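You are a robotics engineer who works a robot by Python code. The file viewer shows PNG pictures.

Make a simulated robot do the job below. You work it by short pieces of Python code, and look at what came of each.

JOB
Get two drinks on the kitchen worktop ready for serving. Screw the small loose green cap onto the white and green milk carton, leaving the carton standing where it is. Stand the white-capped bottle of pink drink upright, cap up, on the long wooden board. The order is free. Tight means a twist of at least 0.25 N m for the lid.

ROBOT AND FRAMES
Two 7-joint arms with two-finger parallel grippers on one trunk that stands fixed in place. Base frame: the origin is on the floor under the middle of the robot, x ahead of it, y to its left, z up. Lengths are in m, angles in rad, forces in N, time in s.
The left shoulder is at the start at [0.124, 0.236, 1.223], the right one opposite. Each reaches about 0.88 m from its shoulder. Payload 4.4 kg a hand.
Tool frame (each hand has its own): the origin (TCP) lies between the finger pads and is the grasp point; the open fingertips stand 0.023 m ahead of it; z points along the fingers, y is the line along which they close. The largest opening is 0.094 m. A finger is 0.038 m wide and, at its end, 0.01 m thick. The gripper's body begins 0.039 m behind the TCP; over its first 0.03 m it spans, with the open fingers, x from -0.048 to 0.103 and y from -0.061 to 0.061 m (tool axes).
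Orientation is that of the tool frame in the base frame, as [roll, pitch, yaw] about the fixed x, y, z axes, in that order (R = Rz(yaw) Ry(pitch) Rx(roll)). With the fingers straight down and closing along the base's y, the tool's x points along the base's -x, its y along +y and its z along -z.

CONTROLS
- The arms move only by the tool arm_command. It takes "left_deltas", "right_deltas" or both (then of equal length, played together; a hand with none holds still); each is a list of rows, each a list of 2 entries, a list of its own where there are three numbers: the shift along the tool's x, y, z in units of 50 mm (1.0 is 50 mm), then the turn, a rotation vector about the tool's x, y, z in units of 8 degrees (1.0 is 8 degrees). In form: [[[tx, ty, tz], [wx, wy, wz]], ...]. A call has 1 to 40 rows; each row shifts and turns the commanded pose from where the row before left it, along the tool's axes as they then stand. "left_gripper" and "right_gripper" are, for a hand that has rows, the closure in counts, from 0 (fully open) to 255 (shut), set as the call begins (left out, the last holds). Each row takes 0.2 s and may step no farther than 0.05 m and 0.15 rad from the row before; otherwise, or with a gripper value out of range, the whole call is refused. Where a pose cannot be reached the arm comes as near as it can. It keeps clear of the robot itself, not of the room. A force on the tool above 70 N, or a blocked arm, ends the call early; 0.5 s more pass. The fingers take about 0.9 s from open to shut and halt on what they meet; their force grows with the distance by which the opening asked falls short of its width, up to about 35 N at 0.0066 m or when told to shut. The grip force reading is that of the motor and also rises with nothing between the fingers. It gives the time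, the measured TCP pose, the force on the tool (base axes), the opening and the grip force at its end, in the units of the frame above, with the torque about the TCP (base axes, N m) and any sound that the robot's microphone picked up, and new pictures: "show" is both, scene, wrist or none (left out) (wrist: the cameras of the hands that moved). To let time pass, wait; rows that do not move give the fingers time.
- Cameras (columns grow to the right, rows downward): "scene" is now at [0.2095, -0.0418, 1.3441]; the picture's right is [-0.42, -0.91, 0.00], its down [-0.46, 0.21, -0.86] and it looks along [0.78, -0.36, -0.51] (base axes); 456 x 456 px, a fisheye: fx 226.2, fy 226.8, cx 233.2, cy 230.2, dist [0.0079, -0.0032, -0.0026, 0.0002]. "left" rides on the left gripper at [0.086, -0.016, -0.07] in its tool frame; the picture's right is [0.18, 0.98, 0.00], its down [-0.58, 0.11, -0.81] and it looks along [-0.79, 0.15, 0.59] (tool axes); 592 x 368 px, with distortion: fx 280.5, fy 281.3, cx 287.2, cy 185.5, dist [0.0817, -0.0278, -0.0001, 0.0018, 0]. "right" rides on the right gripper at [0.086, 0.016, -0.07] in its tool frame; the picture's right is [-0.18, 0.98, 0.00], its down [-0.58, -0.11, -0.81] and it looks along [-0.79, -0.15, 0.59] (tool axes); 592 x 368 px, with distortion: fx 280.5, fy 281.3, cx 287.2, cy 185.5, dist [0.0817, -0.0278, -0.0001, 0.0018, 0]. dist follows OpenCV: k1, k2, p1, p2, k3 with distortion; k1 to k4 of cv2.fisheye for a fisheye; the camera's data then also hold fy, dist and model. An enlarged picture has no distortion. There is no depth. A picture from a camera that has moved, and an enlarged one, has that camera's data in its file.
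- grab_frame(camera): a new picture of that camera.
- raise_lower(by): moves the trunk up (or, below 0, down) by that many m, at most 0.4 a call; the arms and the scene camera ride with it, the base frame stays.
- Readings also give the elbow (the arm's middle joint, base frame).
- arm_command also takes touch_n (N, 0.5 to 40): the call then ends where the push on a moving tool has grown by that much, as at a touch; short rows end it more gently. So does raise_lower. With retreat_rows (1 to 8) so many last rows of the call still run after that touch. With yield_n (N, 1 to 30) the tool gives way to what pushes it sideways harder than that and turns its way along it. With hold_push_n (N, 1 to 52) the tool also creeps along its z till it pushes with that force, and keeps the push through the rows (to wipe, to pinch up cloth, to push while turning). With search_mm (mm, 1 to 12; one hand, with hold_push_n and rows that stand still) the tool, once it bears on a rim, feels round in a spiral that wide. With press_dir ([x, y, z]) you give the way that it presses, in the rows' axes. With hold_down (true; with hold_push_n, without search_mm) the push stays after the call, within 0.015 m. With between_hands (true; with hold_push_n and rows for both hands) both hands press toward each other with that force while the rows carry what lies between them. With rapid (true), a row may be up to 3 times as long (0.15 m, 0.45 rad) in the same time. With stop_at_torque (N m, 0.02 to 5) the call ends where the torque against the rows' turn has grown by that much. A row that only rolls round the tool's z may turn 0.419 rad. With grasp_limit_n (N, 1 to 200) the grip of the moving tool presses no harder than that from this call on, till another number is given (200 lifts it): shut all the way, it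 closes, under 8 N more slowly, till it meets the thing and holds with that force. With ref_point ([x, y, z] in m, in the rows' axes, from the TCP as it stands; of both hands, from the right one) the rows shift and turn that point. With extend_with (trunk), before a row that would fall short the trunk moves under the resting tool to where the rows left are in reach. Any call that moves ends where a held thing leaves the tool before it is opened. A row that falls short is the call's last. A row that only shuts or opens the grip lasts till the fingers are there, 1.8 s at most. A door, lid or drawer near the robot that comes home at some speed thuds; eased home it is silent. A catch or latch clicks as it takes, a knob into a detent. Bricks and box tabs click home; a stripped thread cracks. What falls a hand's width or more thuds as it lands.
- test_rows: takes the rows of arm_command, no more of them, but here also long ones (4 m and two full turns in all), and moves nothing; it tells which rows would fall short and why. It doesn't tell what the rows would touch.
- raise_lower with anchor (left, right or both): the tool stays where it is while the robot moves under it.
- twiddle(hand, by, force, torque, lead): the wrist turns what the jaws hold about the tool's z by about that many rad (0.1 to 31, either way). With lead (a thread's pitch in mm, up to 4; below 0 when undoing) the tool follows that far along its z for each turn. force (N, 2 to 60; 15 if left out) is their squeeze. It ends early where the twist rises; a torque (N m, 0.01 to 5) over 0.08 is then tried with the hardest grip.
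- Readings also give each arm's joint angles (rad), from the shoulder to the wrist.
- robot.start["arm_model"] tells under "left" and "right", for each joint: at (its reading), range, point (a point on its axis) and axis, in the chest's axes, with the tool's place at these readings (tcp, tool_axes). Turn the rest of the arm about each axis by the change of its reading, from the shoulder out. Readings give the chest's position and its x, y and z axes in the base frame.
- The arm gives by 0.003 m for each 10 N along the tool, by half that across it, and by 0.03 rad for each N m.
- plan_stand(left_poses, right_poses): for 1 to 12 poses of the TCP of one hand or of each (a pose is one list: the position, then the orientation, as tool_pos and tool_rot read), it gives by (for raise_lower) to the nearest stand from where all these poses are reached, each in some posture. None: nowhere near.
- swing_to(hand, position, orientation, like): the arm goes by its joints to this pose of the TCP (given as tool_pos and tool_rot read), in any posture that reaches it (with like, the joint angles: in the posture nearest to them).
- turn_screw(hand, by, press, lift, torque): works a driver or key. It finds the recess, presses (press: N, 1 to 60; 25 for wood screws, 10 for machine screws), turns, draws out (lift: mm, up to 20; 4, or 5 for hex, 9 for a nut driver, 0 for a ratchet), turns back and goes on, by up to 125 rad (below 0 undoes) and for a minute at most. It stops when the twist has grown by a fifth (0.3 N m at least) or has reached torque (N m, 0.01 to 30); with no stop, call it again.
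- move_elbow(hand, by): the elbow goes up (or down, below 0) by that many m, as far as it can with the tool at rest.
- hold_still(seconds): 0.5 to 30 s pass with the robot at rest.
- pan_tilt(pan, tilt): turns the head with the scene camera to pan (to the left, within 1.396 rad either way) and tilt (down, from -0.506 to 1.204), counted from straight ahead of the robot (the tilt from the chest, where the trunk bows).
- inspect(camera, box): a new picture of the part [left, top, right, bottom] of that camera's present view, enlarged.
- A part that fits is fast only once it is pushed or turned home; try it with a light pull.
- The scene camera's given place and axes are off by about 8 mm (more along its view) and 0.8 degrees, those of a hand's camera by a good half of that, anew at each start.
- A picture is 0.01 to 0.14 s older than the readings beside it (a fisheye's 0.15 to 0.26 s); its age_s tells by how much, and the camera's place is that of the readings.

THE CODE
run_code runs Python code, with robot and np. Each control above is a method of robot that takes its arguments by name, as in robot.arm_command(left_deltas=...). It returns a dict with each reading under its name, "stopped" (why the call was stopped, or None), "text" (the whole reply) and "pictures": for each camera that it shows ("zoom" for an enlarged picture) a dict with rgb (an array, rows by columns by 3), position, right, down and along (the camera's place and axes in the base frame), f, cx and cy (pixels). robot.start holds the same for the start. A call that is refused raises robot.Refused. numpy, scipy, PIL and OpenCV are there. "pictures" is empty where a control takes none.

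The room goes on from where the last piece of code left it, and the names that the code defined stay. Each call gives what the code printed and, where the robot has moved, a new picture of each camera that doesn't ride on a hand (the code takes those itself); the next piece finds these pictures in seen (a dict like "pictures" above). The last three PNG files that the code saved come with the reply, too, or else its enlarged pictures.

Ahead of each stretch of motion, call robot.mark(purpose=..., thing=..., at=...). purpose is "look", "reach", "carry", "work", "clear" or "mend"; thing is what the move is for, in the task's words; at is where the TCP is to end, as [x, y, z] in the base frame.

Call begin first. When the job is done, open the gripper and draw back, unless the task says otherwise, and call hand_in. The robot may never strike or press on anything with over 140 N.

Request:
begin()

```text
The code runs in /workdir/runs/start0.
t: 0.0
left_tool_pos: [0.3805, 0.075, 1.3293]
left_tool_rot: [-3.141, 0.0, 3.141]
left_force: [-0.2, 0.4, 0.5]
left_torque: [-0.01, -0.05, 0.01]
left_width: 0.0938
left_gripper_force: 0.0
left_joint angles: [1.941, 0.925, -0.752, 2.129, -0.918, 1.92, -1.304]
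left_elbow: [0.4417, 0.3901, 1.3557]
right_tool_pos: [0.4535, -0.3071, 1.3716]
right_tool_rot: [-3.141, 0.001, 3.14]
right_force: [0.8, -0.2, 0.2]
right_torque: [0.01, 0.02, -0.02]
right_width: 0.0938
right_gripper_force: 0.0
right_joint angles: [1.986, 1.58, -1.014, 1.948, -0.942, 2.011, -2.136]
right_elbow: [0.2719, -0.5498, 1.3693]
trunk travel left (down, up): [-0.211, 0.177]
chest position: [0.0785, 0.0008, 1.2028]
chest axes: [[0.9822, -0.0004, -0.1881], [0.0004, 1.0, 0.0], [0.1881, -0.0001, 0.9822]]
head pan, tilt: [-0.435, 0.536]
at 0 s; pictures: scene
```

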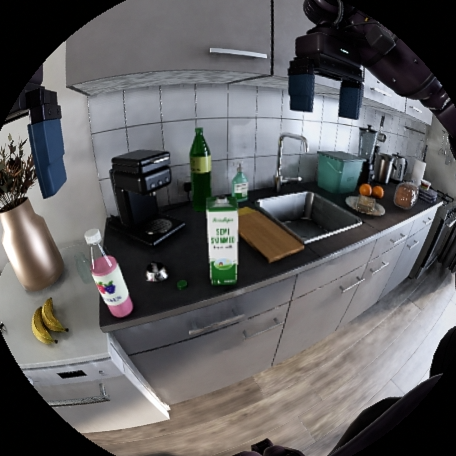

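```python
import cv2, json
from PIL import Image
print(robot.start.keys())
print(json.dumps(robot.start['arm_model'],default=lambda o:np.asarray(o).tolist()))
p=robot.start['pictures']['scene']
print({k:v for k,v in p.items() if k!='rgb'})
Image.fromarray(p['rgb']).resize((1368,1368),Image.LANCZOS).save('s0.png')
l=robot.grab_frame(camera='left'); r=robot.grab_frame(camera='right')
print(l['text'])
Image.fromarray(l['pictures']['left']['rgb']).resize((1184,736),Image.LANCZOS).save('l0.png')
Image.fromarray(r['pictures']['right']['rgb']).resize((1184,736),Image.LANCZOS).save('r0.png')
L0=l['pictures']['left'];R0=r['pictures']['right'];S0=p
print({k:v for k,v in L0.items() if k!='rgb'})
print({k:v for k,v in R0.items() if k!='rgb'})
```

```text
dict_keys(['stopped', 'text', 't', 'left_tool_pos', 'left_tool_rot', 'left_force', 'left_torque', 'left_width', 'left_gripper_force', 'left_joint angles', 'left_elbow', 'right_tool_pos', 'right_tool_rot', 'right_force', 'right_torque', 'right_width', 'right_gripper_force', 'right_joint angles', 'right_elbow', 'trunk travel left (down, up)', 'chest position', 'chest axes', 'head pan, tilt', 'pictures', 'arm_model'])
{"left": {"at": [1.94098, 0.92572, -0.75311, 2.12913, -0.91822, 1.91934, -1.30428], "range": [[-1.15192, 2.96706], [-0.40143, 2.56563], [-2.56563, 2.56563], [0.03491, 2.51327], [-2.86234, 2.86234], [-2.00713, 2.00713], [-3.00197, 3.00197]], "point": [[0.02, 0.1708, 0.0], [0.0404, 0.236, 0.0284], [0.1252, 0.2891, 0.0793], [0.3267, 0.3885, 0.2179], [0.3149, 0.288, 0.2726], [0.2426, 0.075, 0.3406], [0.253, 0.075, 0.2866]], "axis": [[0.0, -0.9553, -0.2955], [-0.3618, -0.2755, 0.8906], [-0.7556, -0.4729, -0.4532], [0.6458, -0.4222, -0.6361], [0.3075, 0.9065, -0.2895], [0.9474, -0.2633, 0.1819], [-0.1884, 0.0008, 0.9821]], "slides":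 [false, false, false, false, false, false, false], "tcp": [0.2731, 0.0749, 0.1815], "tool_axes": [[-0.9821, -0.0002, -0.1884], [0.0, 1.0, -0.0008], [0.1884, -0.0008, -0.9821]]}, "right": {"at": [1.98566, 1.57917, -1.01369, 1.94744, -0.94335, 2.00992, -2.13611], "range": [[-1.15192, 2.96706], [-0.40143, 2.56563], [-2.56563, 2.56563], [0.03491, 2.51327], [-2.86234, 2.86234], [-2.00713, 2.00713], [-3.00197, 3.00197]], "point": [[0.02, -0.1708, 0.0], [0.04, -0.2357, 0.0293], [0.0695, -0.3347, 0.0735], [0.1553, -0.5505, 0.199], [0.2132, -0.4865, 0.2751], [0.3065, -0.307, 0.3947], [0.3168, -0.307, 0.3407]], "axis": [[0.0, -0.9553, 0.2955], [0.403, -0.2705, -0.8743], [0.2631, -0.8808, 0.3937], [-0.8055, 0.0241, 0.5921], [0.397, 0.7638, 0.509], [-0.8291, 0.5363, -0.1581], [0.1876, 0.0004, -0.9822]], "slides": [false, false, false, false, false, false, false], "tcp": [0.3368, -0.3069, 0.2356], "tool_axes": [[-0.9822, 0.0008, -0.1876], [0.0007, 1.0, 0.0005], [0.1876, 0.0004, -0.9822]]}}
{'position': array([ 0.2095, -0.0418,  1.3441]), 'right': array([-0.4211, -0.907 ,  0.    ]), 'down': array([-0.463 ,  0.215 , -0.8599]), 'along': array([ 0.78  , -0.3621, -0.5104]), 'f': 226.2, 'cx': 233.2, 'cy': 230.2, 'fy': 226.8, 'dist': array([ 0.0079, -0.0032, -0.0026,  0.0002]), 'model': 'fisheye', 'age_s': 0.191}
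taken
{'position': array([0.2956, 0.0593, 1.399 ]), 'right': array([-1.837e-01,  9.830e-01, -9.000e-04]), 'down': array([0.5815, 0.1094, 0.8062]), 'along': array([ 0.7925,  0.1476, -0.5917]), 'f': 280.5, 'cx': 287.2, 'cy': 185.5, 'fy': 281.3, 'dist': array([ 0.0817, -0.0278, -0.0001,  0.0018,  0.    ]), 'model': 'radial', 'age_s': 0.041}
{'position': array([ 0.369 , -0.2903,  1.4409]), 'right': array([ 1.834e-01,  9.830e-01, -5.000e-04]), 'down': array([ 0.5824, -0.1083,  0.8057]), 'along': array([ 0.792 , -0.1481, -0.5923]), 'f': 280.5, 'cx': 287.2, 'cy': 185.5, 'fy': 281.3, 'dist': array([ 0.0817, -0.0278, -0.0001,  0.0018,  0.    ]), 'model': 'radial', 'age_s': 0.027}
at 0 s; pictures: s0.png, l0.png, r0.png
```

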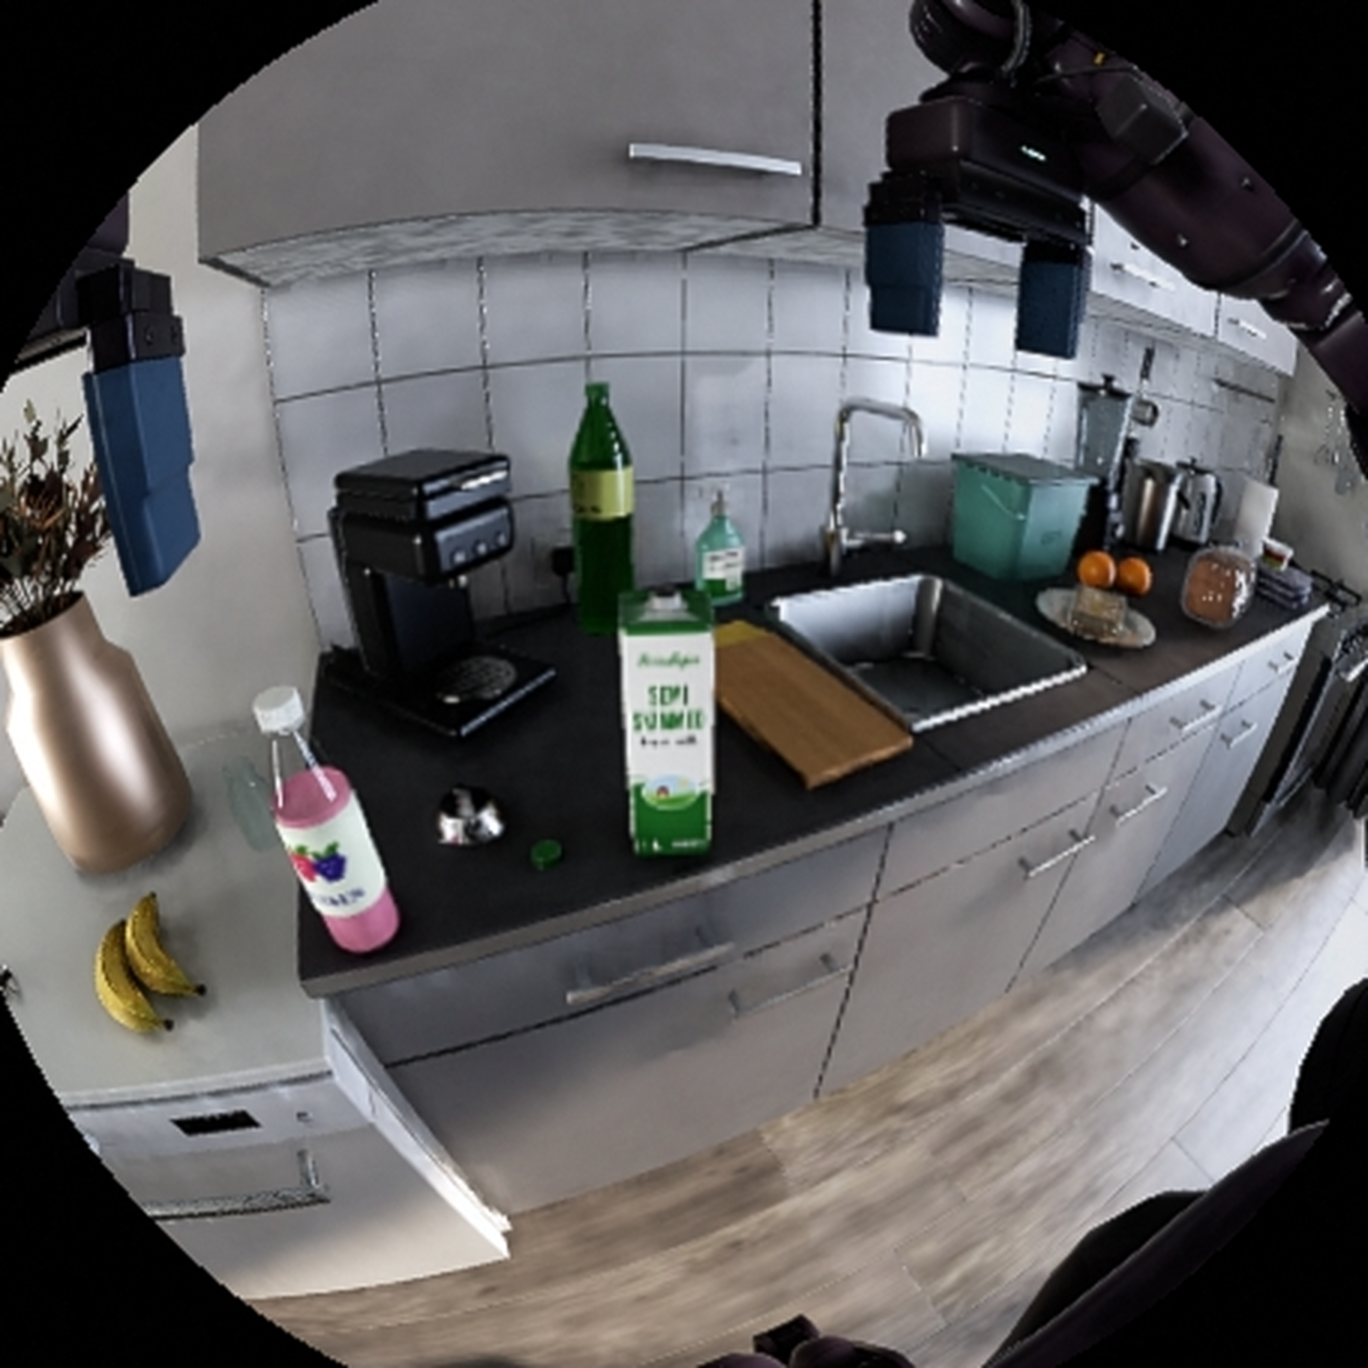

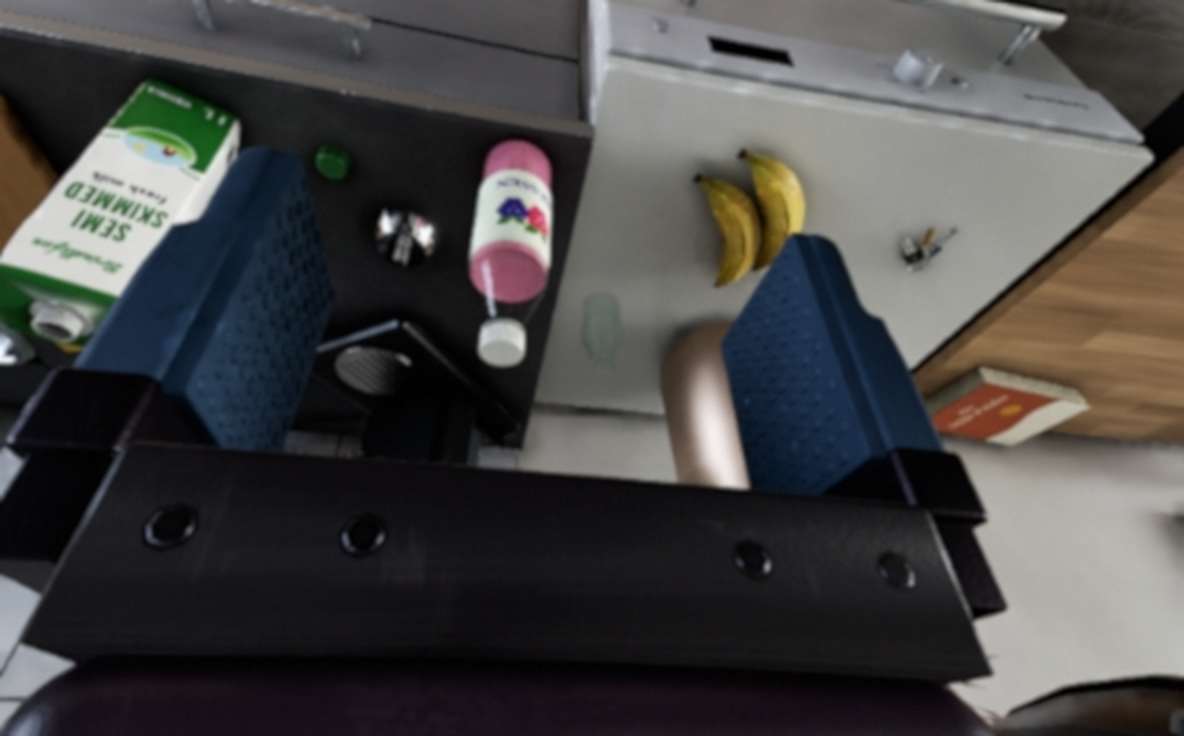

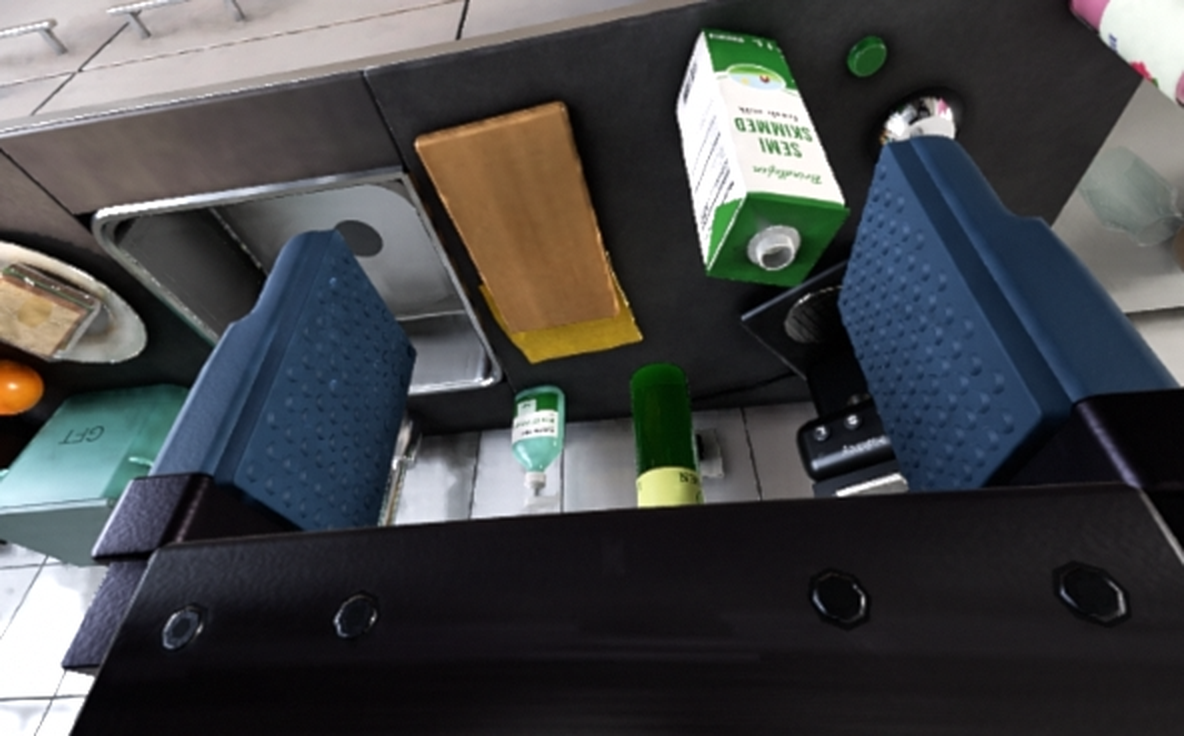

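```python
from scipy.spatial.transform import Rotation as Rot, Slerp
def ray(p,u,v):
    K=np.array([[p['f'],0,p['cx']],[0,p.get('fy',p['f']),p['cy']],[0,0,1.]])
    pt=np.array([[[u,v]]],float)
    if p.get('model')=='fisheye':
        x,y=cv2.fisheye.undistortPoints(pt,K,np.array(p['dist'],float))[0,0]
    elif p.get('dist') is not None:
        x,y=cv2.undistortPoints(pt,K,np.array(p['dist'],float))[0,0]
    else:
        x,y=(u-K[0,2])/K[0,0],(v-K[1,2])/K[1,1]
    d=x*np.array(p['right'])+y*np.array(p['down'])+np.array(p['along'])
    return np.array(p['position'],float),d/np.linalg.norm(d)
def proj(p,X):
    X=np.atleast_2d(np.array(X,float))-p['position']
    C=np.stack([X@p['right'],X@p['down'],X@p['along']],1)
    K=np.array([[p['f'],0,p['cx']],[0,p.get('fy',p['f']),p['cy']],[0,0,1.]])
    if p.get('model')=='fisheye':
        return cv2.fisheye.projectPoints(C[:,None,:],np.zeros(3),np.zeros(3),K,np.array(p['dist'],float))[0][:,0]
    d=p.get('dist'); d=np.zeros(5) if d is None else np.array(d,float)
    return cv2.projectPoints(C,np.zeros(3),np.zeros(3),K,d)[0][:,0]
def tri(*obs):
    A=np.zeros((3,3));b=np.zeros(3);rs=[ray(*o) for o in obs]
    for o,d in rs:
        M=np.eye(3)-np.outer(d,d);A+=M;b+=M@o
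    X=np.linalg.solve(A,b)
    return X.round(4),[round(float(np.linalg.norm(np.cross(X-o,d))),4) for o,d in rs]
def onz(p,u,v,z):
    o,d=ray(p,u,v);return (o+d*(z-o[2])/d[2]).round(4)
def zoom(cam,box,name=None):
    r=robot.inspect(camera=cam,box=box);z=r['pictures']['zoom']
    if name: Image.fromarray(z['rgb']).save(name)
    return z
Zs=zoom('scene',[197,187,247,237],'a.png')
Zl=zoom('left',[0,120,70,190],'b.png')
Zr=zoom('right',[345,75,435,165],'c.png')
for z in (Zs,Zl,Zr): print(z['rgb'].shape,{k:v for k,v in z.items() if k!='rgb'})
print('cap',tri((S0,546/3-.33,851/3-.33),(L0,332/2-.25,164/2-.25),(R0,868/2-.25,59/2-.25)))
print('neck',tri((S0,665/3-.33,594/3-.33),(L0,55/2-.25,324/2-.25),(R0,773/2-.25,251/2-.25)))
print('bottle cap',tri((S0,276/3-.33,698/3-.33),(L0,501/2-.25,346/2-.25)))
```

```text
(456, 456, 3) {'position': array([ 0.2095, -0.0418,  1.3441]), 'right': array([-0.4211, -0.907 ,  0.    ]), 'down': array([-0.463 ,  0.215 , -0.8599]), 'along': array([ 0.78  , -0.3621, -0.5104]), 'f': 1701.1, 'cx': 314.2, 'cy': 367.5, 'age_s': 0.191}
(373, 592, 3) {'position': array([0.2956, 0.0593, 1.399 ]), 'right': array([-1.837e-01,  9.830e-01, -9.000e-04]), 'down': array([0.5815, 0.1094, 0.8062]), 'along': array([ 0.7925,  0.1476, -0.5917]), 'f': 1555.0, 'cx': 1595.1, 'cy': 348.8, 'age_s': 0.041}
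(373, 592, 3) {'position': array([ 0.369 , -0.2903,  1.4409]), 'right': array([ 1.834e-01,  9.830e-01, -5.000e-04]), 'down': array([ 0.5824, -0.1083,  0.8057]), 'along': array([ 0.792 , -0.1481, -0.5923]), 'f': 1182.7, 'cx': -128.6, 'cy': 457.5, 'age_s': 0.027}
cap (array([ 0.64  , -0.0972,  0.9442]), [0.0033, 0.0047, 0.0061])
neck (array([ 0.6356, -0.2116,  1.1569]), [0.0021, 0.0035, 0.0047])
bottle cap (array([0.6019, 0.0647, 1.1553]), [0.0004, 0.0004])
at 0 s; pictures: a.png, b.png, c.png
```

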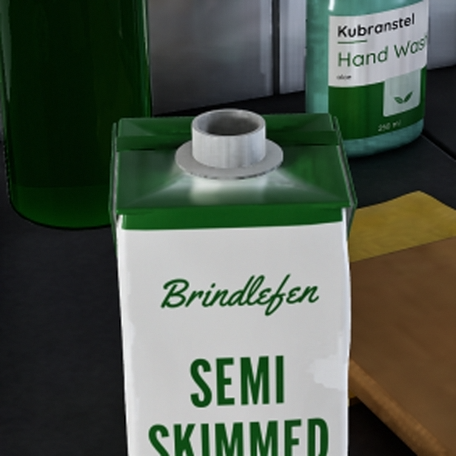

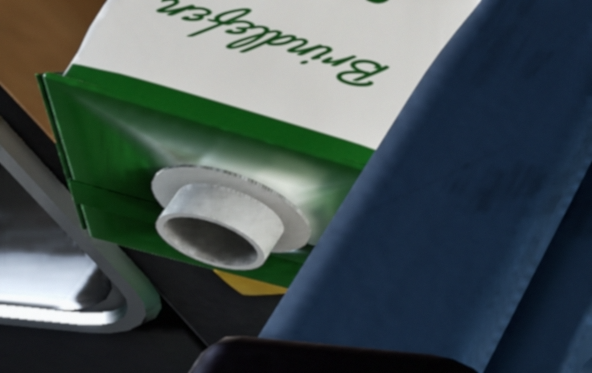

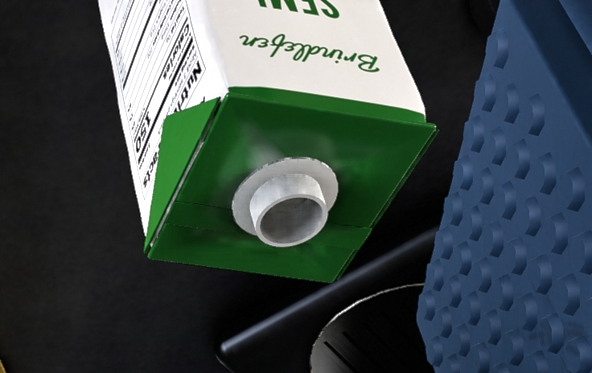

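```python
Cs=zoom('scene',[140,250,205,300],'a.png')
Cl=zoom('left',[140,55,230,135],'b.png')
Cr=zoom('right',[400,0,490,70],'c.png')
print(tri((Zs,228,122),(Zl,212,240),(Zr,291,220)),tri((Zl,212,240),(Zr,291,220)))
```

```text
(array([ 0.6369, -0.2112,  1.1592]), [0.0049, 0.0026, 0.0066]) (array([ 0.6354, -0.2103,  1.1636]), [0.0042, 0.0042])
at 0 s; pictures: a.png, b.png, c.png
```

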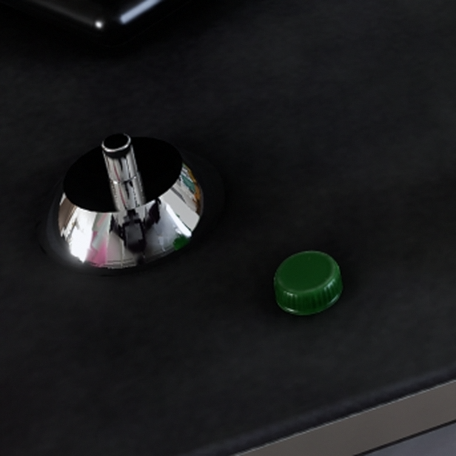

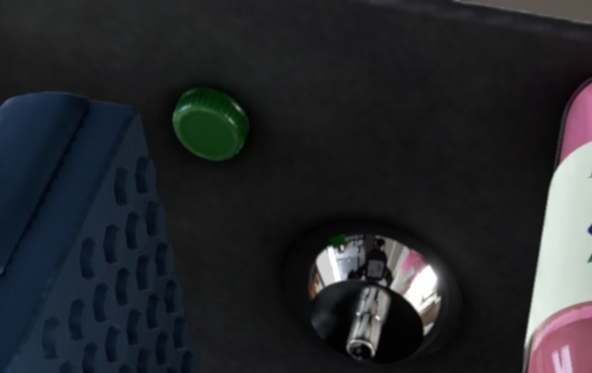

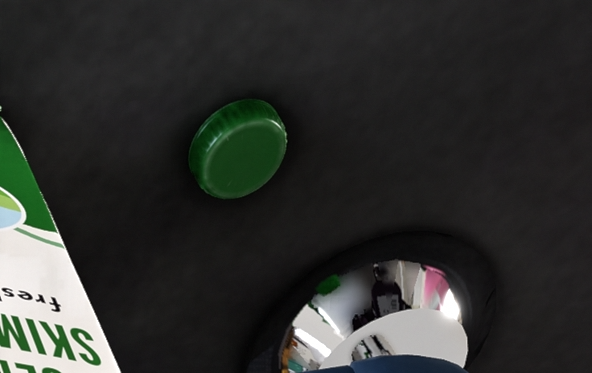

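```python
Bs=zoom('scene',[190,180,320,300],'a.png')
Br=zoom('right',[190,0,450,200],'b.png')
Ps=zoom('scene',[60,215,170,335],'c.png')
```

```text
at 0 s; pictures: a.png, b.png, c.png
```

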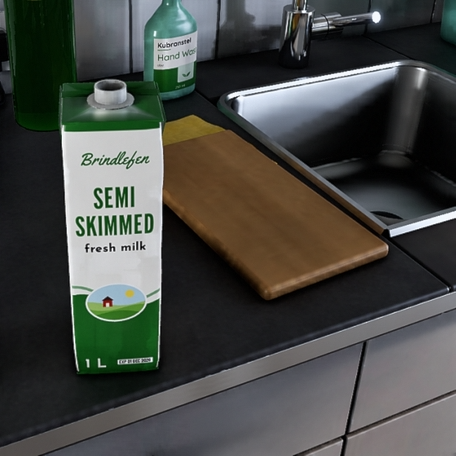

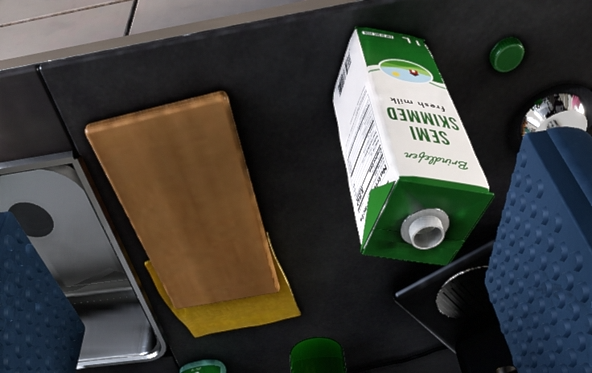

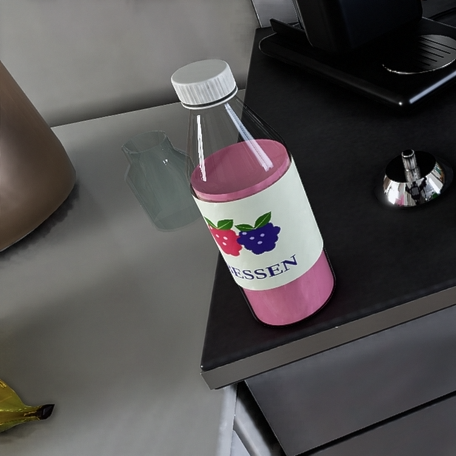

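```python
def up(z,name,k=2):
    im=Image.fromarray(z['rgb']);im.resize((im.width*k,im.height*k),Image.BICUBIC).save(name)
Ks=zoom('scene',[175,192,275,292]);up(Ks,'a.png')
Kl=zoom('left',[0,30,140,180]);up(Kl,'b.png')
Kr=zoom('right',[320,5,450,150]);up(Kr,'c.png')
print('cap top',tri((Cs,306,272),(Cl,210,131),(Cr,243,156)))
print('board corners',tri((Bs,267,288),(Br,224,95)),tri((Bs,387,245),(Br,87,128)),tri((Bs,229,130),(Br,174,308)))
```

```text
cap top (array([ 0.6406, -0.097 ,  0.9441]), [0.0043, 0.0033, 0.0067])
board corners (array([ 0.6361, -0.3539,  0.9388]), [0.0022, 0.0022]) (array([ 0.6473, -0.4989,  0.9348]), [0.0017, 0.0017]) (array([ 0.9367, -0.4904,  0.9338]), [0.0035, 0.0035])
at 0 s; pictures: a.png, b.png, c.png
```

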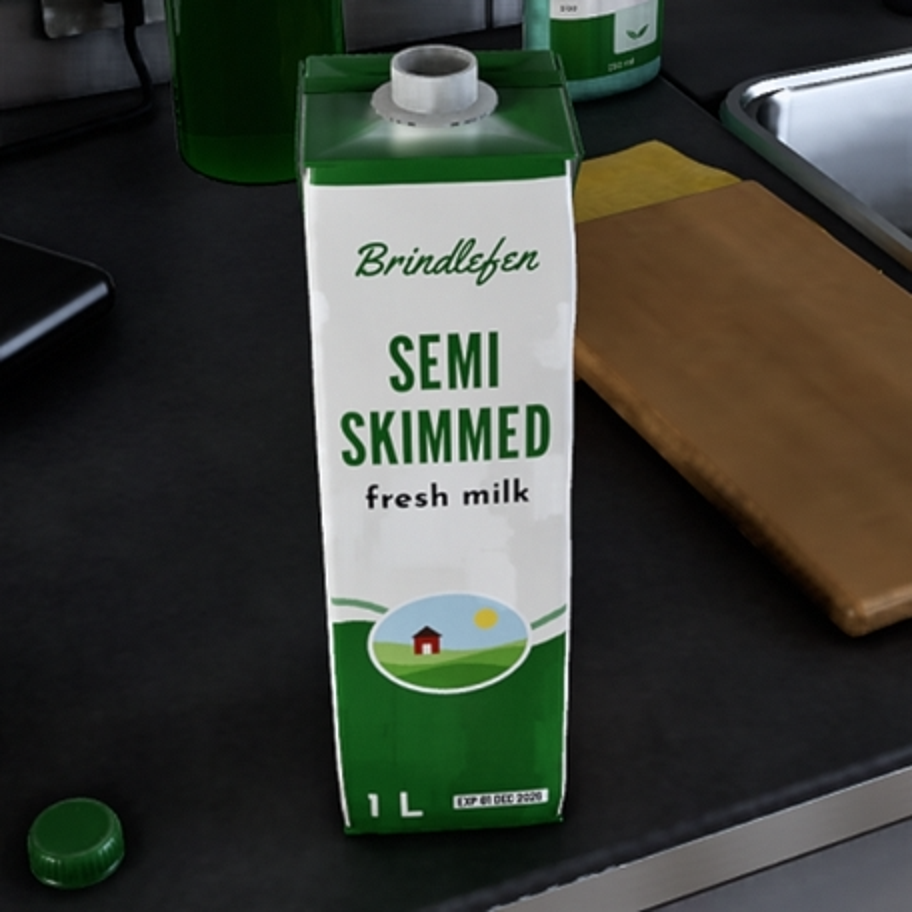

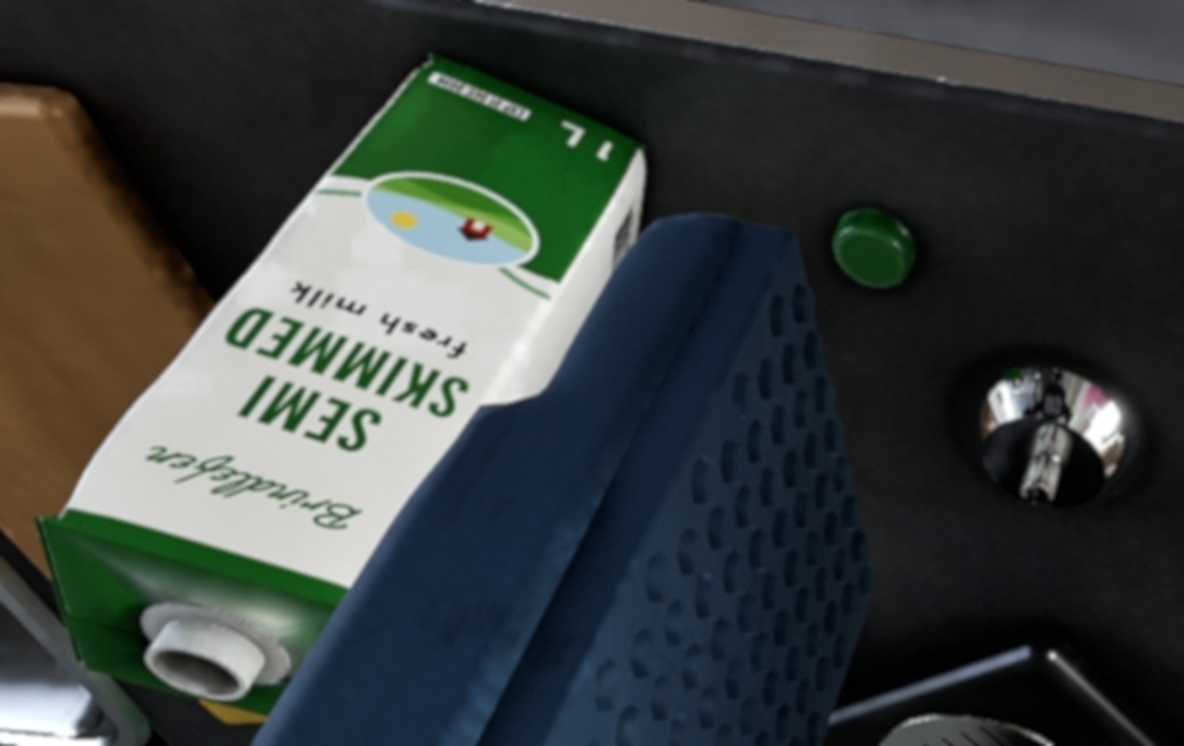

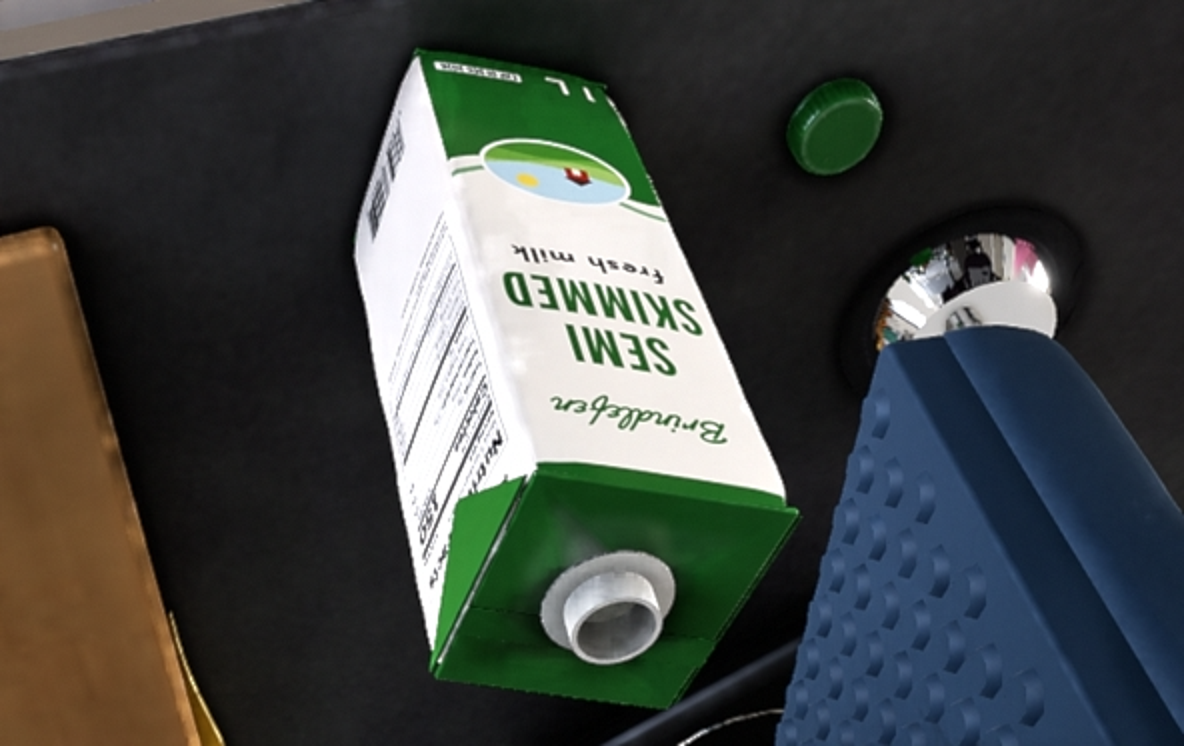

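```python
from scipy.optimize import least_squares
for z in (S0,Zs,Cs,Bs,Ps,Ks): z['cam']='scene'
for z in (L0,Zl,Cl,Kl): z['cam']='left'
for z in (R0,Zr,Cr,Br,Kr): z['cam']='right'
def h(p,u,v,k=2): return (p,(u+.5)/k-.5,(v+.5)/k-.5)
OBS={
'neck':[(Zs,228,122),(Zl,212,240),(Zr,291,220)],
'cap':[(Cs,306,272),(Cl,210,131),(Cr,243,156)],
'sun':[h(Ks,486,619),h(Kl,403,220),h(Kr,528,180)],
'door':[h(Ks,427,649),h(Kl,478,225),h(Kr,576,173)],
'bR':[h(Ks,564,822),h(Kl,431,54),h(Kr,417,49)],
'bL':[h(Ks,345,834),h(Kl,645,146),h(Kr,606,85)],
'tFR':[h(Ks,583,157),h(Kl,37,518),h(Kr,526,477)],
'tFL':[h(Ks,298,166),h(Kr,799,513)],
'tBR':[h(Ks,558,50),h(Kl,82,668),h(Kr,435,677)],
'tBL':[h(Ks,303,56),h(Kr,673,708)],
'Lc':[h(Ks,404,814),h(Kl,582,131),h(Kr,565,83)],
'Itop':[h(Ks,494,333),h(Kl,243,415),h(Kr,579,360)],
'bd1':[(Bs,267,288),(Br,224,95),h(Kl,62,98)],
'bd2':[(Bs,387,245),(Br,87,128)],
'bd3':[(Bs,229,130),(Br,174,308)],
'cloth':[(Bs,194,114),(Br,194,337)],
'funnel':[(Cs,116,141),(Cl,361,351)],
'btop':[(Ps,199,71),h(L0,501,346)],
'corner':[(Ps,201,371),h(L0,591,138)],
'banana':[(Ps,50,410),h(L0,697,179)],
}
CAMS=['scene','left','right']
CORR={c:np.zeros(6) for c in CAMS}
def fix(p,c=None):
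    c=CORR[p['cam']] if c is None else c
    M=np.stack([p['right'],p['down'],p['along']],1)
    U,_,Vt=np.linalg.svd(M);M=U@Vt
    M2=M@Rot.from_rotvec(c[3:]).as_matrix()
    q=dict(p);q['position']=p['position']+M@c[:3];q['right'],q['down'],q['along']=M2.T
    return q
def bundle(OBS,extra=None,verbose=True):
    names=list(OBS)
    X0=np.concatenate([tri(*OBS[n])[0] for n in names])
    sig={'scene':np.array([.004,.004,.007,.008,.008,.008]),'left':np.array([.0025,.0025,.004,.005,.005,.005])};sig['right']=sig['left']
    def f(x):
        cs={c:x[6*i:6*i+6] for i,c in enumerate(CAMS)};P=dict(zip(names,x[18:].reshape(-1,3)))
        r=[cs[c]/sig[c] for c in CAMS];cache={}
        for n in names:
            for p,u,v in OBS[n]:
                if id(p) not in cache: cache[id(p)]=fix(p,cs[p['cam']])
                r.append((proj(cache[id(p)],P[n])[0]-[u,v])/max(0.8,p['f']*0.0015))
        if extra: r.append(np.array(extra(P)))
        return np.concatenate(r)
    s=least_squares(f,np.concatenate([np.zeros(18),X0]),loss='soft_l1',x_scale=0.01,f_scale=1.5)
    cov=np.linalg.inv(s.jac.T@s.jac);sd=np.sqrt(np.diag(cov))
    for i,c in enumerate(CAMS):
        CORR[c]=s.x[6*i:6*i+6]
        if verbose: print(c,CORR[c].round(4),sd[6*i:6*i+6].round(4))
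    P=dict(zip(names,s.x[18:].reshape(-1,3)))
    if verbose:
        for i,n in enumerate(names): print(n,P[n].round(4),sd[18+3*i:21+3*i].round(4),[round(float(np.linalg.norm(proj(fix(p),P[n])[0]-[u,v])),1) for p,u,v in OBS[n]])
    return P
ex=lambda P:[(P['bR'][2]-P['bL'][2])/.001,(P['bR'][2]-P['corner'][2])/.002,(P['tFR'][2]-P['tFL'][2])/.001,(P['bd1'][2]-P['bd2'][2])/.002]
P=bundle(OBS,ex)
Pl=zoom('left',[200,55,320,200]);Pl['cam']='left';up(Pl,'a.png')
```

```text
scene [-0.0015 -0.0073 -0.0005  0.0016  0.0031 -0.0038] [0.0024 0.0033 0.0031 0.0051 0.0041 0.0041]
left [ 0.0008  0.0012 -0.0017 -0.0053 -0.0025  0.0017] [0.0025 0.0023 0.003  0.0046 0.0045 0.004 ]
right [-0.0012 -0.0044  0.003   0.0029  0.0026 -0.0054] [0.0026 0.0029 0.0034 0.0044 0.0049 0.0044]
neck [ 0.6322 -0.211   1.1645] [0.0056 0.0027 0.0046] [1.1, 0.9, 0.2]
cap [ 0.6377 -0.0987  0.9501] [0.0065 0.0026 0.008 ] [1.4, 1.0, 0.7]
sun [ 0.5978 -0.2089  1.0182] [0.0056 0.0029 0.0066] [1.2, 0.7, 0.1]
door [ 0.603  -0.1938  1.009 ] [0.0057 0.0029 0.0067] [1.0, 0.5, 0.2]
bR [ 0.5923 -0.2298  0.9409] [0.0058 0.0033 0.0079] [1.3, 0.6, 0.2]
bL [ 0.6137 -0.171   0.9409] [0.0061 0.0029 0.0079] [0.9, 0.5, 0.1]
tFR [ 0.593  -0.2323  1.1521] [0.0051 0.0028 0.0046] [1.5, 0.5, 0.4]
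tFL [ 0.6146 -0.1693  1.152 ] [0.0054 0.0025 0.0047] [0.2, 0.1]
tBR [ 0.6506 -0.2524  1.1538] [0.0059 0.0031 0.0048] [1.9, 0.3, 0.5]
tBL [ 0.6725 -0.1906  1.1543] [0.0063 0.0027 0.0049] [0.4, 0.2]
Lc [ 0.6063 -0.186   0.9492] [0.006  0.003  0.0078] [1.0, 0.2, 0.7]
Itop [ 0.5973 -0.2114  1.106 ] [0.0053 0.0028 0.0052] [0.5, 0.5, 0.6]
bd1 [ 0.6279 -0.3511  0.9484] [0.0065 0.0048 0.0085] [6.0, 0.6, 3.5]
bd2 [ 0.6363 -0.4901  0.951 ] [0.007  0.0071 0.0089] [3.1, 0.7]
bd3 [ 0.9062 -0.4763  0.9574] [0.0137 0.0081 0.0105] [0.7, 0.4]
cloth [ 0.9841 -0.4686  0.9487] [0.0162 0.0084 0.0113] [0.6, 0.3]
funnel [ 0.7155 -0.0415  0.979 ] [0.0086 0.0029 0.0084] [0.1, 0.1]
btop [0.6    0.0632 1.1627] [0.0071 0.0033 0.0053] [0.6, 1.3]
corner [0.5714 0.1268 0.9414] [0.0058 0.0045 0.0081] [0.3, 1.2]
banana [0.6318 0.2512 0.886 ] [0.0093 0.0078 0.0122] [0.2, 0.5]
at 0 s; pictures: a.png
```

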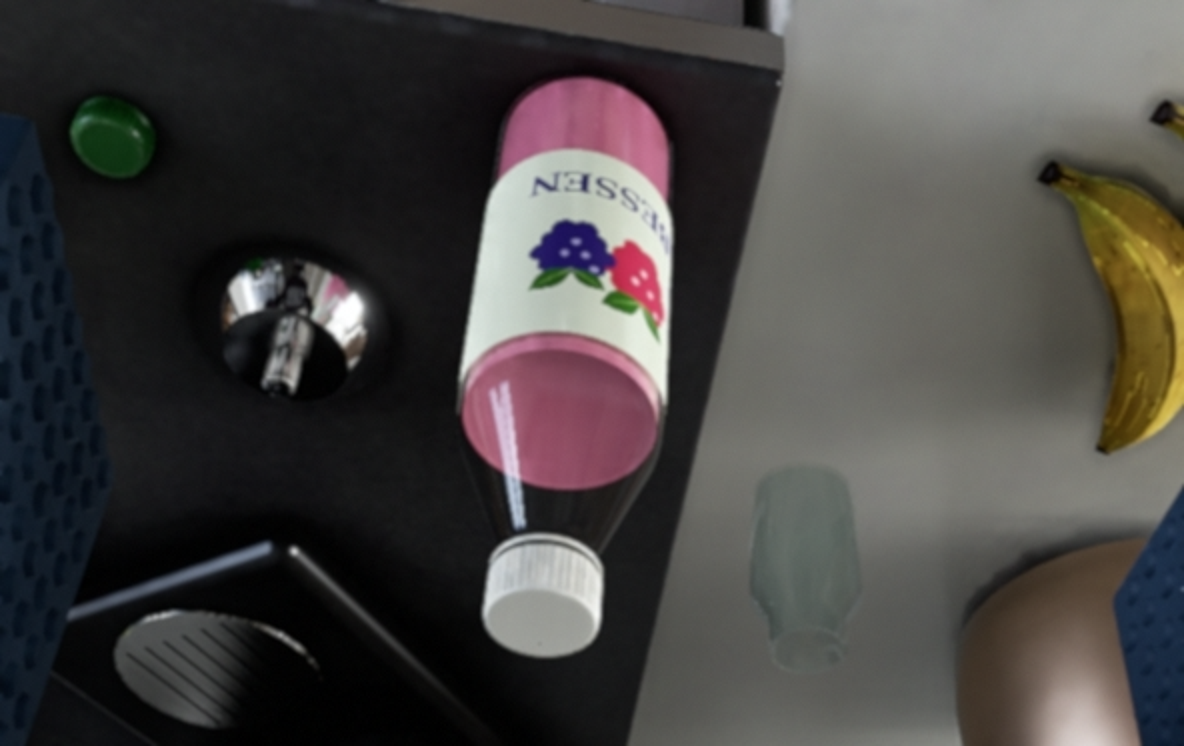

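```python
OBS['btop']=[(Ps,199,71),h(Pl,541,624)]
OBS['corner']=[(Ps,201,371),h(Pl,781,73)]
OBS['banana']=[(Ps,50,410),h(Pl,1046,174)]
OBS['liq']=[(Ps,240,166),h(Pl,561,417)]
P=bundle(OBS,ex,False)
print({k:P[k].round(4) for k in ['btop','liq','corner','cap','neck','bR']})
def width(p,a,b,X):
    p=fix(p);o,d1=ray(p,*a);_,d2=ray(p,*b);return 2*np.linalg.norm(X-o)*np.sin(np.arccos(d1@d2)/2)
print('bottle d',width(Pl,h(Pl,457,400)[1:],h(Pl,666,415)[1:],P['liq']),'bcap',width(Pl,h(Pl,483,615)[1:],h(Pl,601,625)[1:],P['btop']))
print('cap d',width(Cs,(274,290),(342,277),P['cap']),'neck d',width(Zs,(191,125),(265,123),P['neck']))
AM=robot.start['arm_model']
st=robot.start
def fk(hand,q,st_=None):
    s=st_ or st
    m=AM[hand];Rr=np.eye(3);t=np.zeros(3);pts=[]
    for i in range(7):
        pt=np.array(m['point'][i]);ax=np.array(m['axis'][i]);ax=ax/np.linalg.norm(ax)
        pts.append(Rr@pt+t)
        Ri=Rot.from_rotvec(ax*(q[i]-m['at'][i])).as_matrix()
        t=t+Rr@(pt-Ri@pt);Rr=Rr@Ri
    C=np.array(s['chest axes']).T;c=np.array(s['chest position'])
    return C@(Rr@np.array(m['tcp'])+t)+c, C@Rr@np.array(m['tool_axes']).T, np.array(pts)@C.T+c
def ik(hand,pos,Rm,q0,w=0.01):
    rg=np.array(AM[hand]['range']);q0=np.clip(q0,rg[:,0]+1e-3,rg[:,1]-1e-3)
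    def f(q):
        p,R_,_=fk(hand,q)
        return np.concatenate([(p-pos)*5,Rot.from_matrix(R_@Rm.T).as_rotvec(),w*(q-q0)])
    s=least_squares(f,q0,bounds=(rg[:,0],rg[:,1]),max_nfev=40)
    return s.x,np.linalg.norm(s.fun[:6])
def side(yaw,pitch=0,camup=True):
    y,p=np.radians([yaw,pitch]);z=np.array([np.cos(y)*np.cos(p),np.sin(y)*np.cos(p),-np.sin(p)])
    yv=np.array([-np.sin(y),np.cos(y),0])*(-1 if camup else 1)
    return np.stack([np.cross(yv,z),yv,z],1)
def down(az):
    a=np.radians(az);x=np.array([np.cos(a),np.sin(a),0]);z=np.array([0,0,-1.]);return np.stack([x,np.cross(z,x),z],1)
def pose(hand,s=None):
    s=s or st
    return np.array(s[hand+'_tool_pos'],float),Rot.from_euler('xyz',s[hand+'_tool_rot']).as_matrix()
qL=np.array(st['left_joint angles']);qR=np.array(st['right_joint angles'])
np.set_printoptions(suppress=True,precision=4,linewidth=160)
print(fk('right',qR)[2]);print(fk('left',qL)[2])
qn=np.array([0.5,0.5,0,1.5,0,0,0])
print('neutral',fk('right',qn)[:2],fk('left',qn)[:2])
for nm,pos,yaw,pit in [('bottle',[.6,.063,1.04],35,15),('bottle',[.6,.063,1.04],35,35),('board',[.73,-.415,1.055],0,15),('board',[.73,-.415,1.055],0,35),('carton front',[.632,-.211,1.04],-19,10),('carton side',[.632,-.211,1.04],71,10)]:
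    for cu in (True,False):
        best=min((ik('right',np.array(pos),side(yaw,pit,cu),qn+np.array([0,0,0,0,0,0,j]),0.02) for j in (-2,0,2)),key=lambda r:r[1])
        print(nm,yaw,pit,cu,best[0].round(2),round(best[1],3),fk('right',best[0])[2][3])
for az in (0,71,120,161,250):
    for pos in ([.638,-.099,.96],[.632,-.211,1.18]):
        q,e=ik('left',np.array(pos),down(az),qL);print(az,pos,q.round(2),round(e,3),fk('left',q)[2][3])
```

```text
{'btop': array([0.6114, 0.0653, 1.1592]), 'liq': array([0.6093, 0.0648, 1.0832]), 'corner': array([0.5729, 0.1273, 0.9421]), 'cap': array([ 0.6378, -0.0987,  0.9512]), 'neck': array([ 0.6322, -0.2111,  1.1652]), 'bR': array([ 0.5923, -0.2297,  0.942 ])}
bottle d 0.0617232707408335 bcap 0.03153556856977292
cap d 0.02650765406422579 neck d 0.02096173601760542
[[ 0.0981 -0.17    1.199 ]
 [ 0.1232 -0.2349  1.2241]
 [ 0.1604 -0.334   1.2619]
 [ 0.268  -0.5499  1.3691]
 [ 0.3392 -0.4859  1.4329]
 [ 0.4534 -0.3065  1.5328]
 [ 0.4533 -0.3065  1.4778]]
[[0.0982 0.1716 1.199 ]
 [0.1236 0.2368 1.2231]
 [0.2165 0.2898 1.2571]
 [0.4406 0.3889 1.3554]
 [0.4392 0.2885 1.4114]
 [0.3807 0.0756 1.4919]
 [0.3807 0.0756 1.4369]]
neutral (array([ 0.7573, -0.3637,  0.9818]), array([[ 0.2499,  0.008 ,  0.9682],
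       [-0.4529,  0.8848,  0.1096],
       [-0.8558, -0.466 ,  0.2247]])) (array([0.7575, 0.3649, 0.982 ]), array([[ 0.2503, -0.0074,  0.9682],
       [ 0.4527,  0.8848, -0.1103],
       [-0.8559,  0.4659,  0.2248]]))
bottle 35 15 True [ 0.82  0.36 -0.73  2.03  0.04 -1.01 -2.48] 0.001 [ 0.3568 -0.3138  0.9241]
bottle 35 15 False [ 0.6   0.02 -0.46  2.02  0.08 -1.04  0.15] 0.001 [ 0.2762 -0.2132  0.8641]
bottle 35 35 True [ 1.    0.4  -0.75  2.    0.37 -1.34 -2.47] 0.001 [ 0.4076 -0.3114  0.9762]
bottle 35 35 False [ 0.76  0.03 -0.44  1.99  0.18 -1.48  0.2 ] 0.001 [ 0.3274 -0.2054  0.8948]
board 0 15 True [ 0.58  1.07 -0.28  1.77  0.33 -0.67 -2.31] 0.001 [ 0.2584 -0.5492  1.0405]
board 0 15 False [ 0.54  0.68  0.1   1.77  0.44 -0.83  0.25] 0.001 [ 0.2683 -0.4612  0.9382]
board 0 35 True [ 0.77  0.32  0.47  1.73  0.3  -1.44  2.93] 0.001 [ 0.3461 -0.3359  0.9216]
board 0 35 False [ 0.66  0.75  0.06  1.72  0.58 -1.22  0.24] 0.001 [ 0.3025 -0.4744  0.9746]
carton front -19 10 True [ 0.48  0.2  -0.22  2.13 -0.59 -1.23 -2.5 ] 0.001 [ 0.2441 -0.2928  0.8526]
carton front -19 10 False [ 0.44 -0.28  0.08  2.13 -0.61 -0.93  0.16] 0.001 [ 0.2081 -0.1278  0.8561]
carton side 71 10 True [ 0.63  1.   -0.4   1.79 -0.95  0.73 -1.1 ] 0.001 [ 0.2791 -0.529   1.0241]
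carton side 71 10 False [ 0.73  1.13 -0.6   1.79 -0.69  0.61  1.86] 0.001 [ 0.2876 -0.5486  1.0711]
0 [0.638, -0.099, 0.96] [ 2.34  0.11 -2.57  1.4  -2.86 -0.53 -2.88] 0.302 [0.4319 0.0808 1.3736]
0 [0.632, -0.211, 1.18] [ 2.61 -0.01 -2.57  1.   -2.86 -1.14 -2.57] 0.221 [0.3578 0.0232 1.4318]
71 [0.638, -0.099, 0.96] [ 2.31  0.2  -2.38  1.64 -1.57  0.34 -3.  ] 0.462 [0.443  0.11   1.3776]
71 [0.632, -0.211, 1.18] [ 2.07  0.33 -1.4   1.43 -1.57  1.36 -3.  ] 0.66 [0.4758 0.1636 1.3324]
120 [0.638, -0.099, 0.96] [ 1.65  0.34 -1.39  1.24 -1.63  1.43 -2.95] 0.0 [0.4962 0.2134 1.1737]
120 [0.632, -0.211, 1.18] [ 1.97  0.1  -1.11  0.84 -1.56  1.75 -3.  ] 0.027 [0.4659 0.0917 1.2775]
161 [0.638, -0.099, 0.96] [ 1.64  0.34 -1.38  1.24 -1.64  1.43 -2.24] 0.0 [0.496  0.2136 1.1718]
161 [0.632, -0.211, 1.18] [ 2.03  0.1  -1.23  0.8  -1.44  1.7  -2.33] 0.001 [0.461  0.0872 1.2939]
250 [0.638, -0.099, 0.96] [ 1.62  0.34 -1.35  1.24 -1.67  1.45 -0.69] 0.0 [0.4952 0.2143 1.1654]
250 [0.632, -0.211, 1.18] [ 2.04  0.11 -1.26  0.8  -1.4   1.68 -0.78] 0.0 [0.4602 0.0874 1.2988]
at 0 s; pictures: none, as the robot has not moved
```

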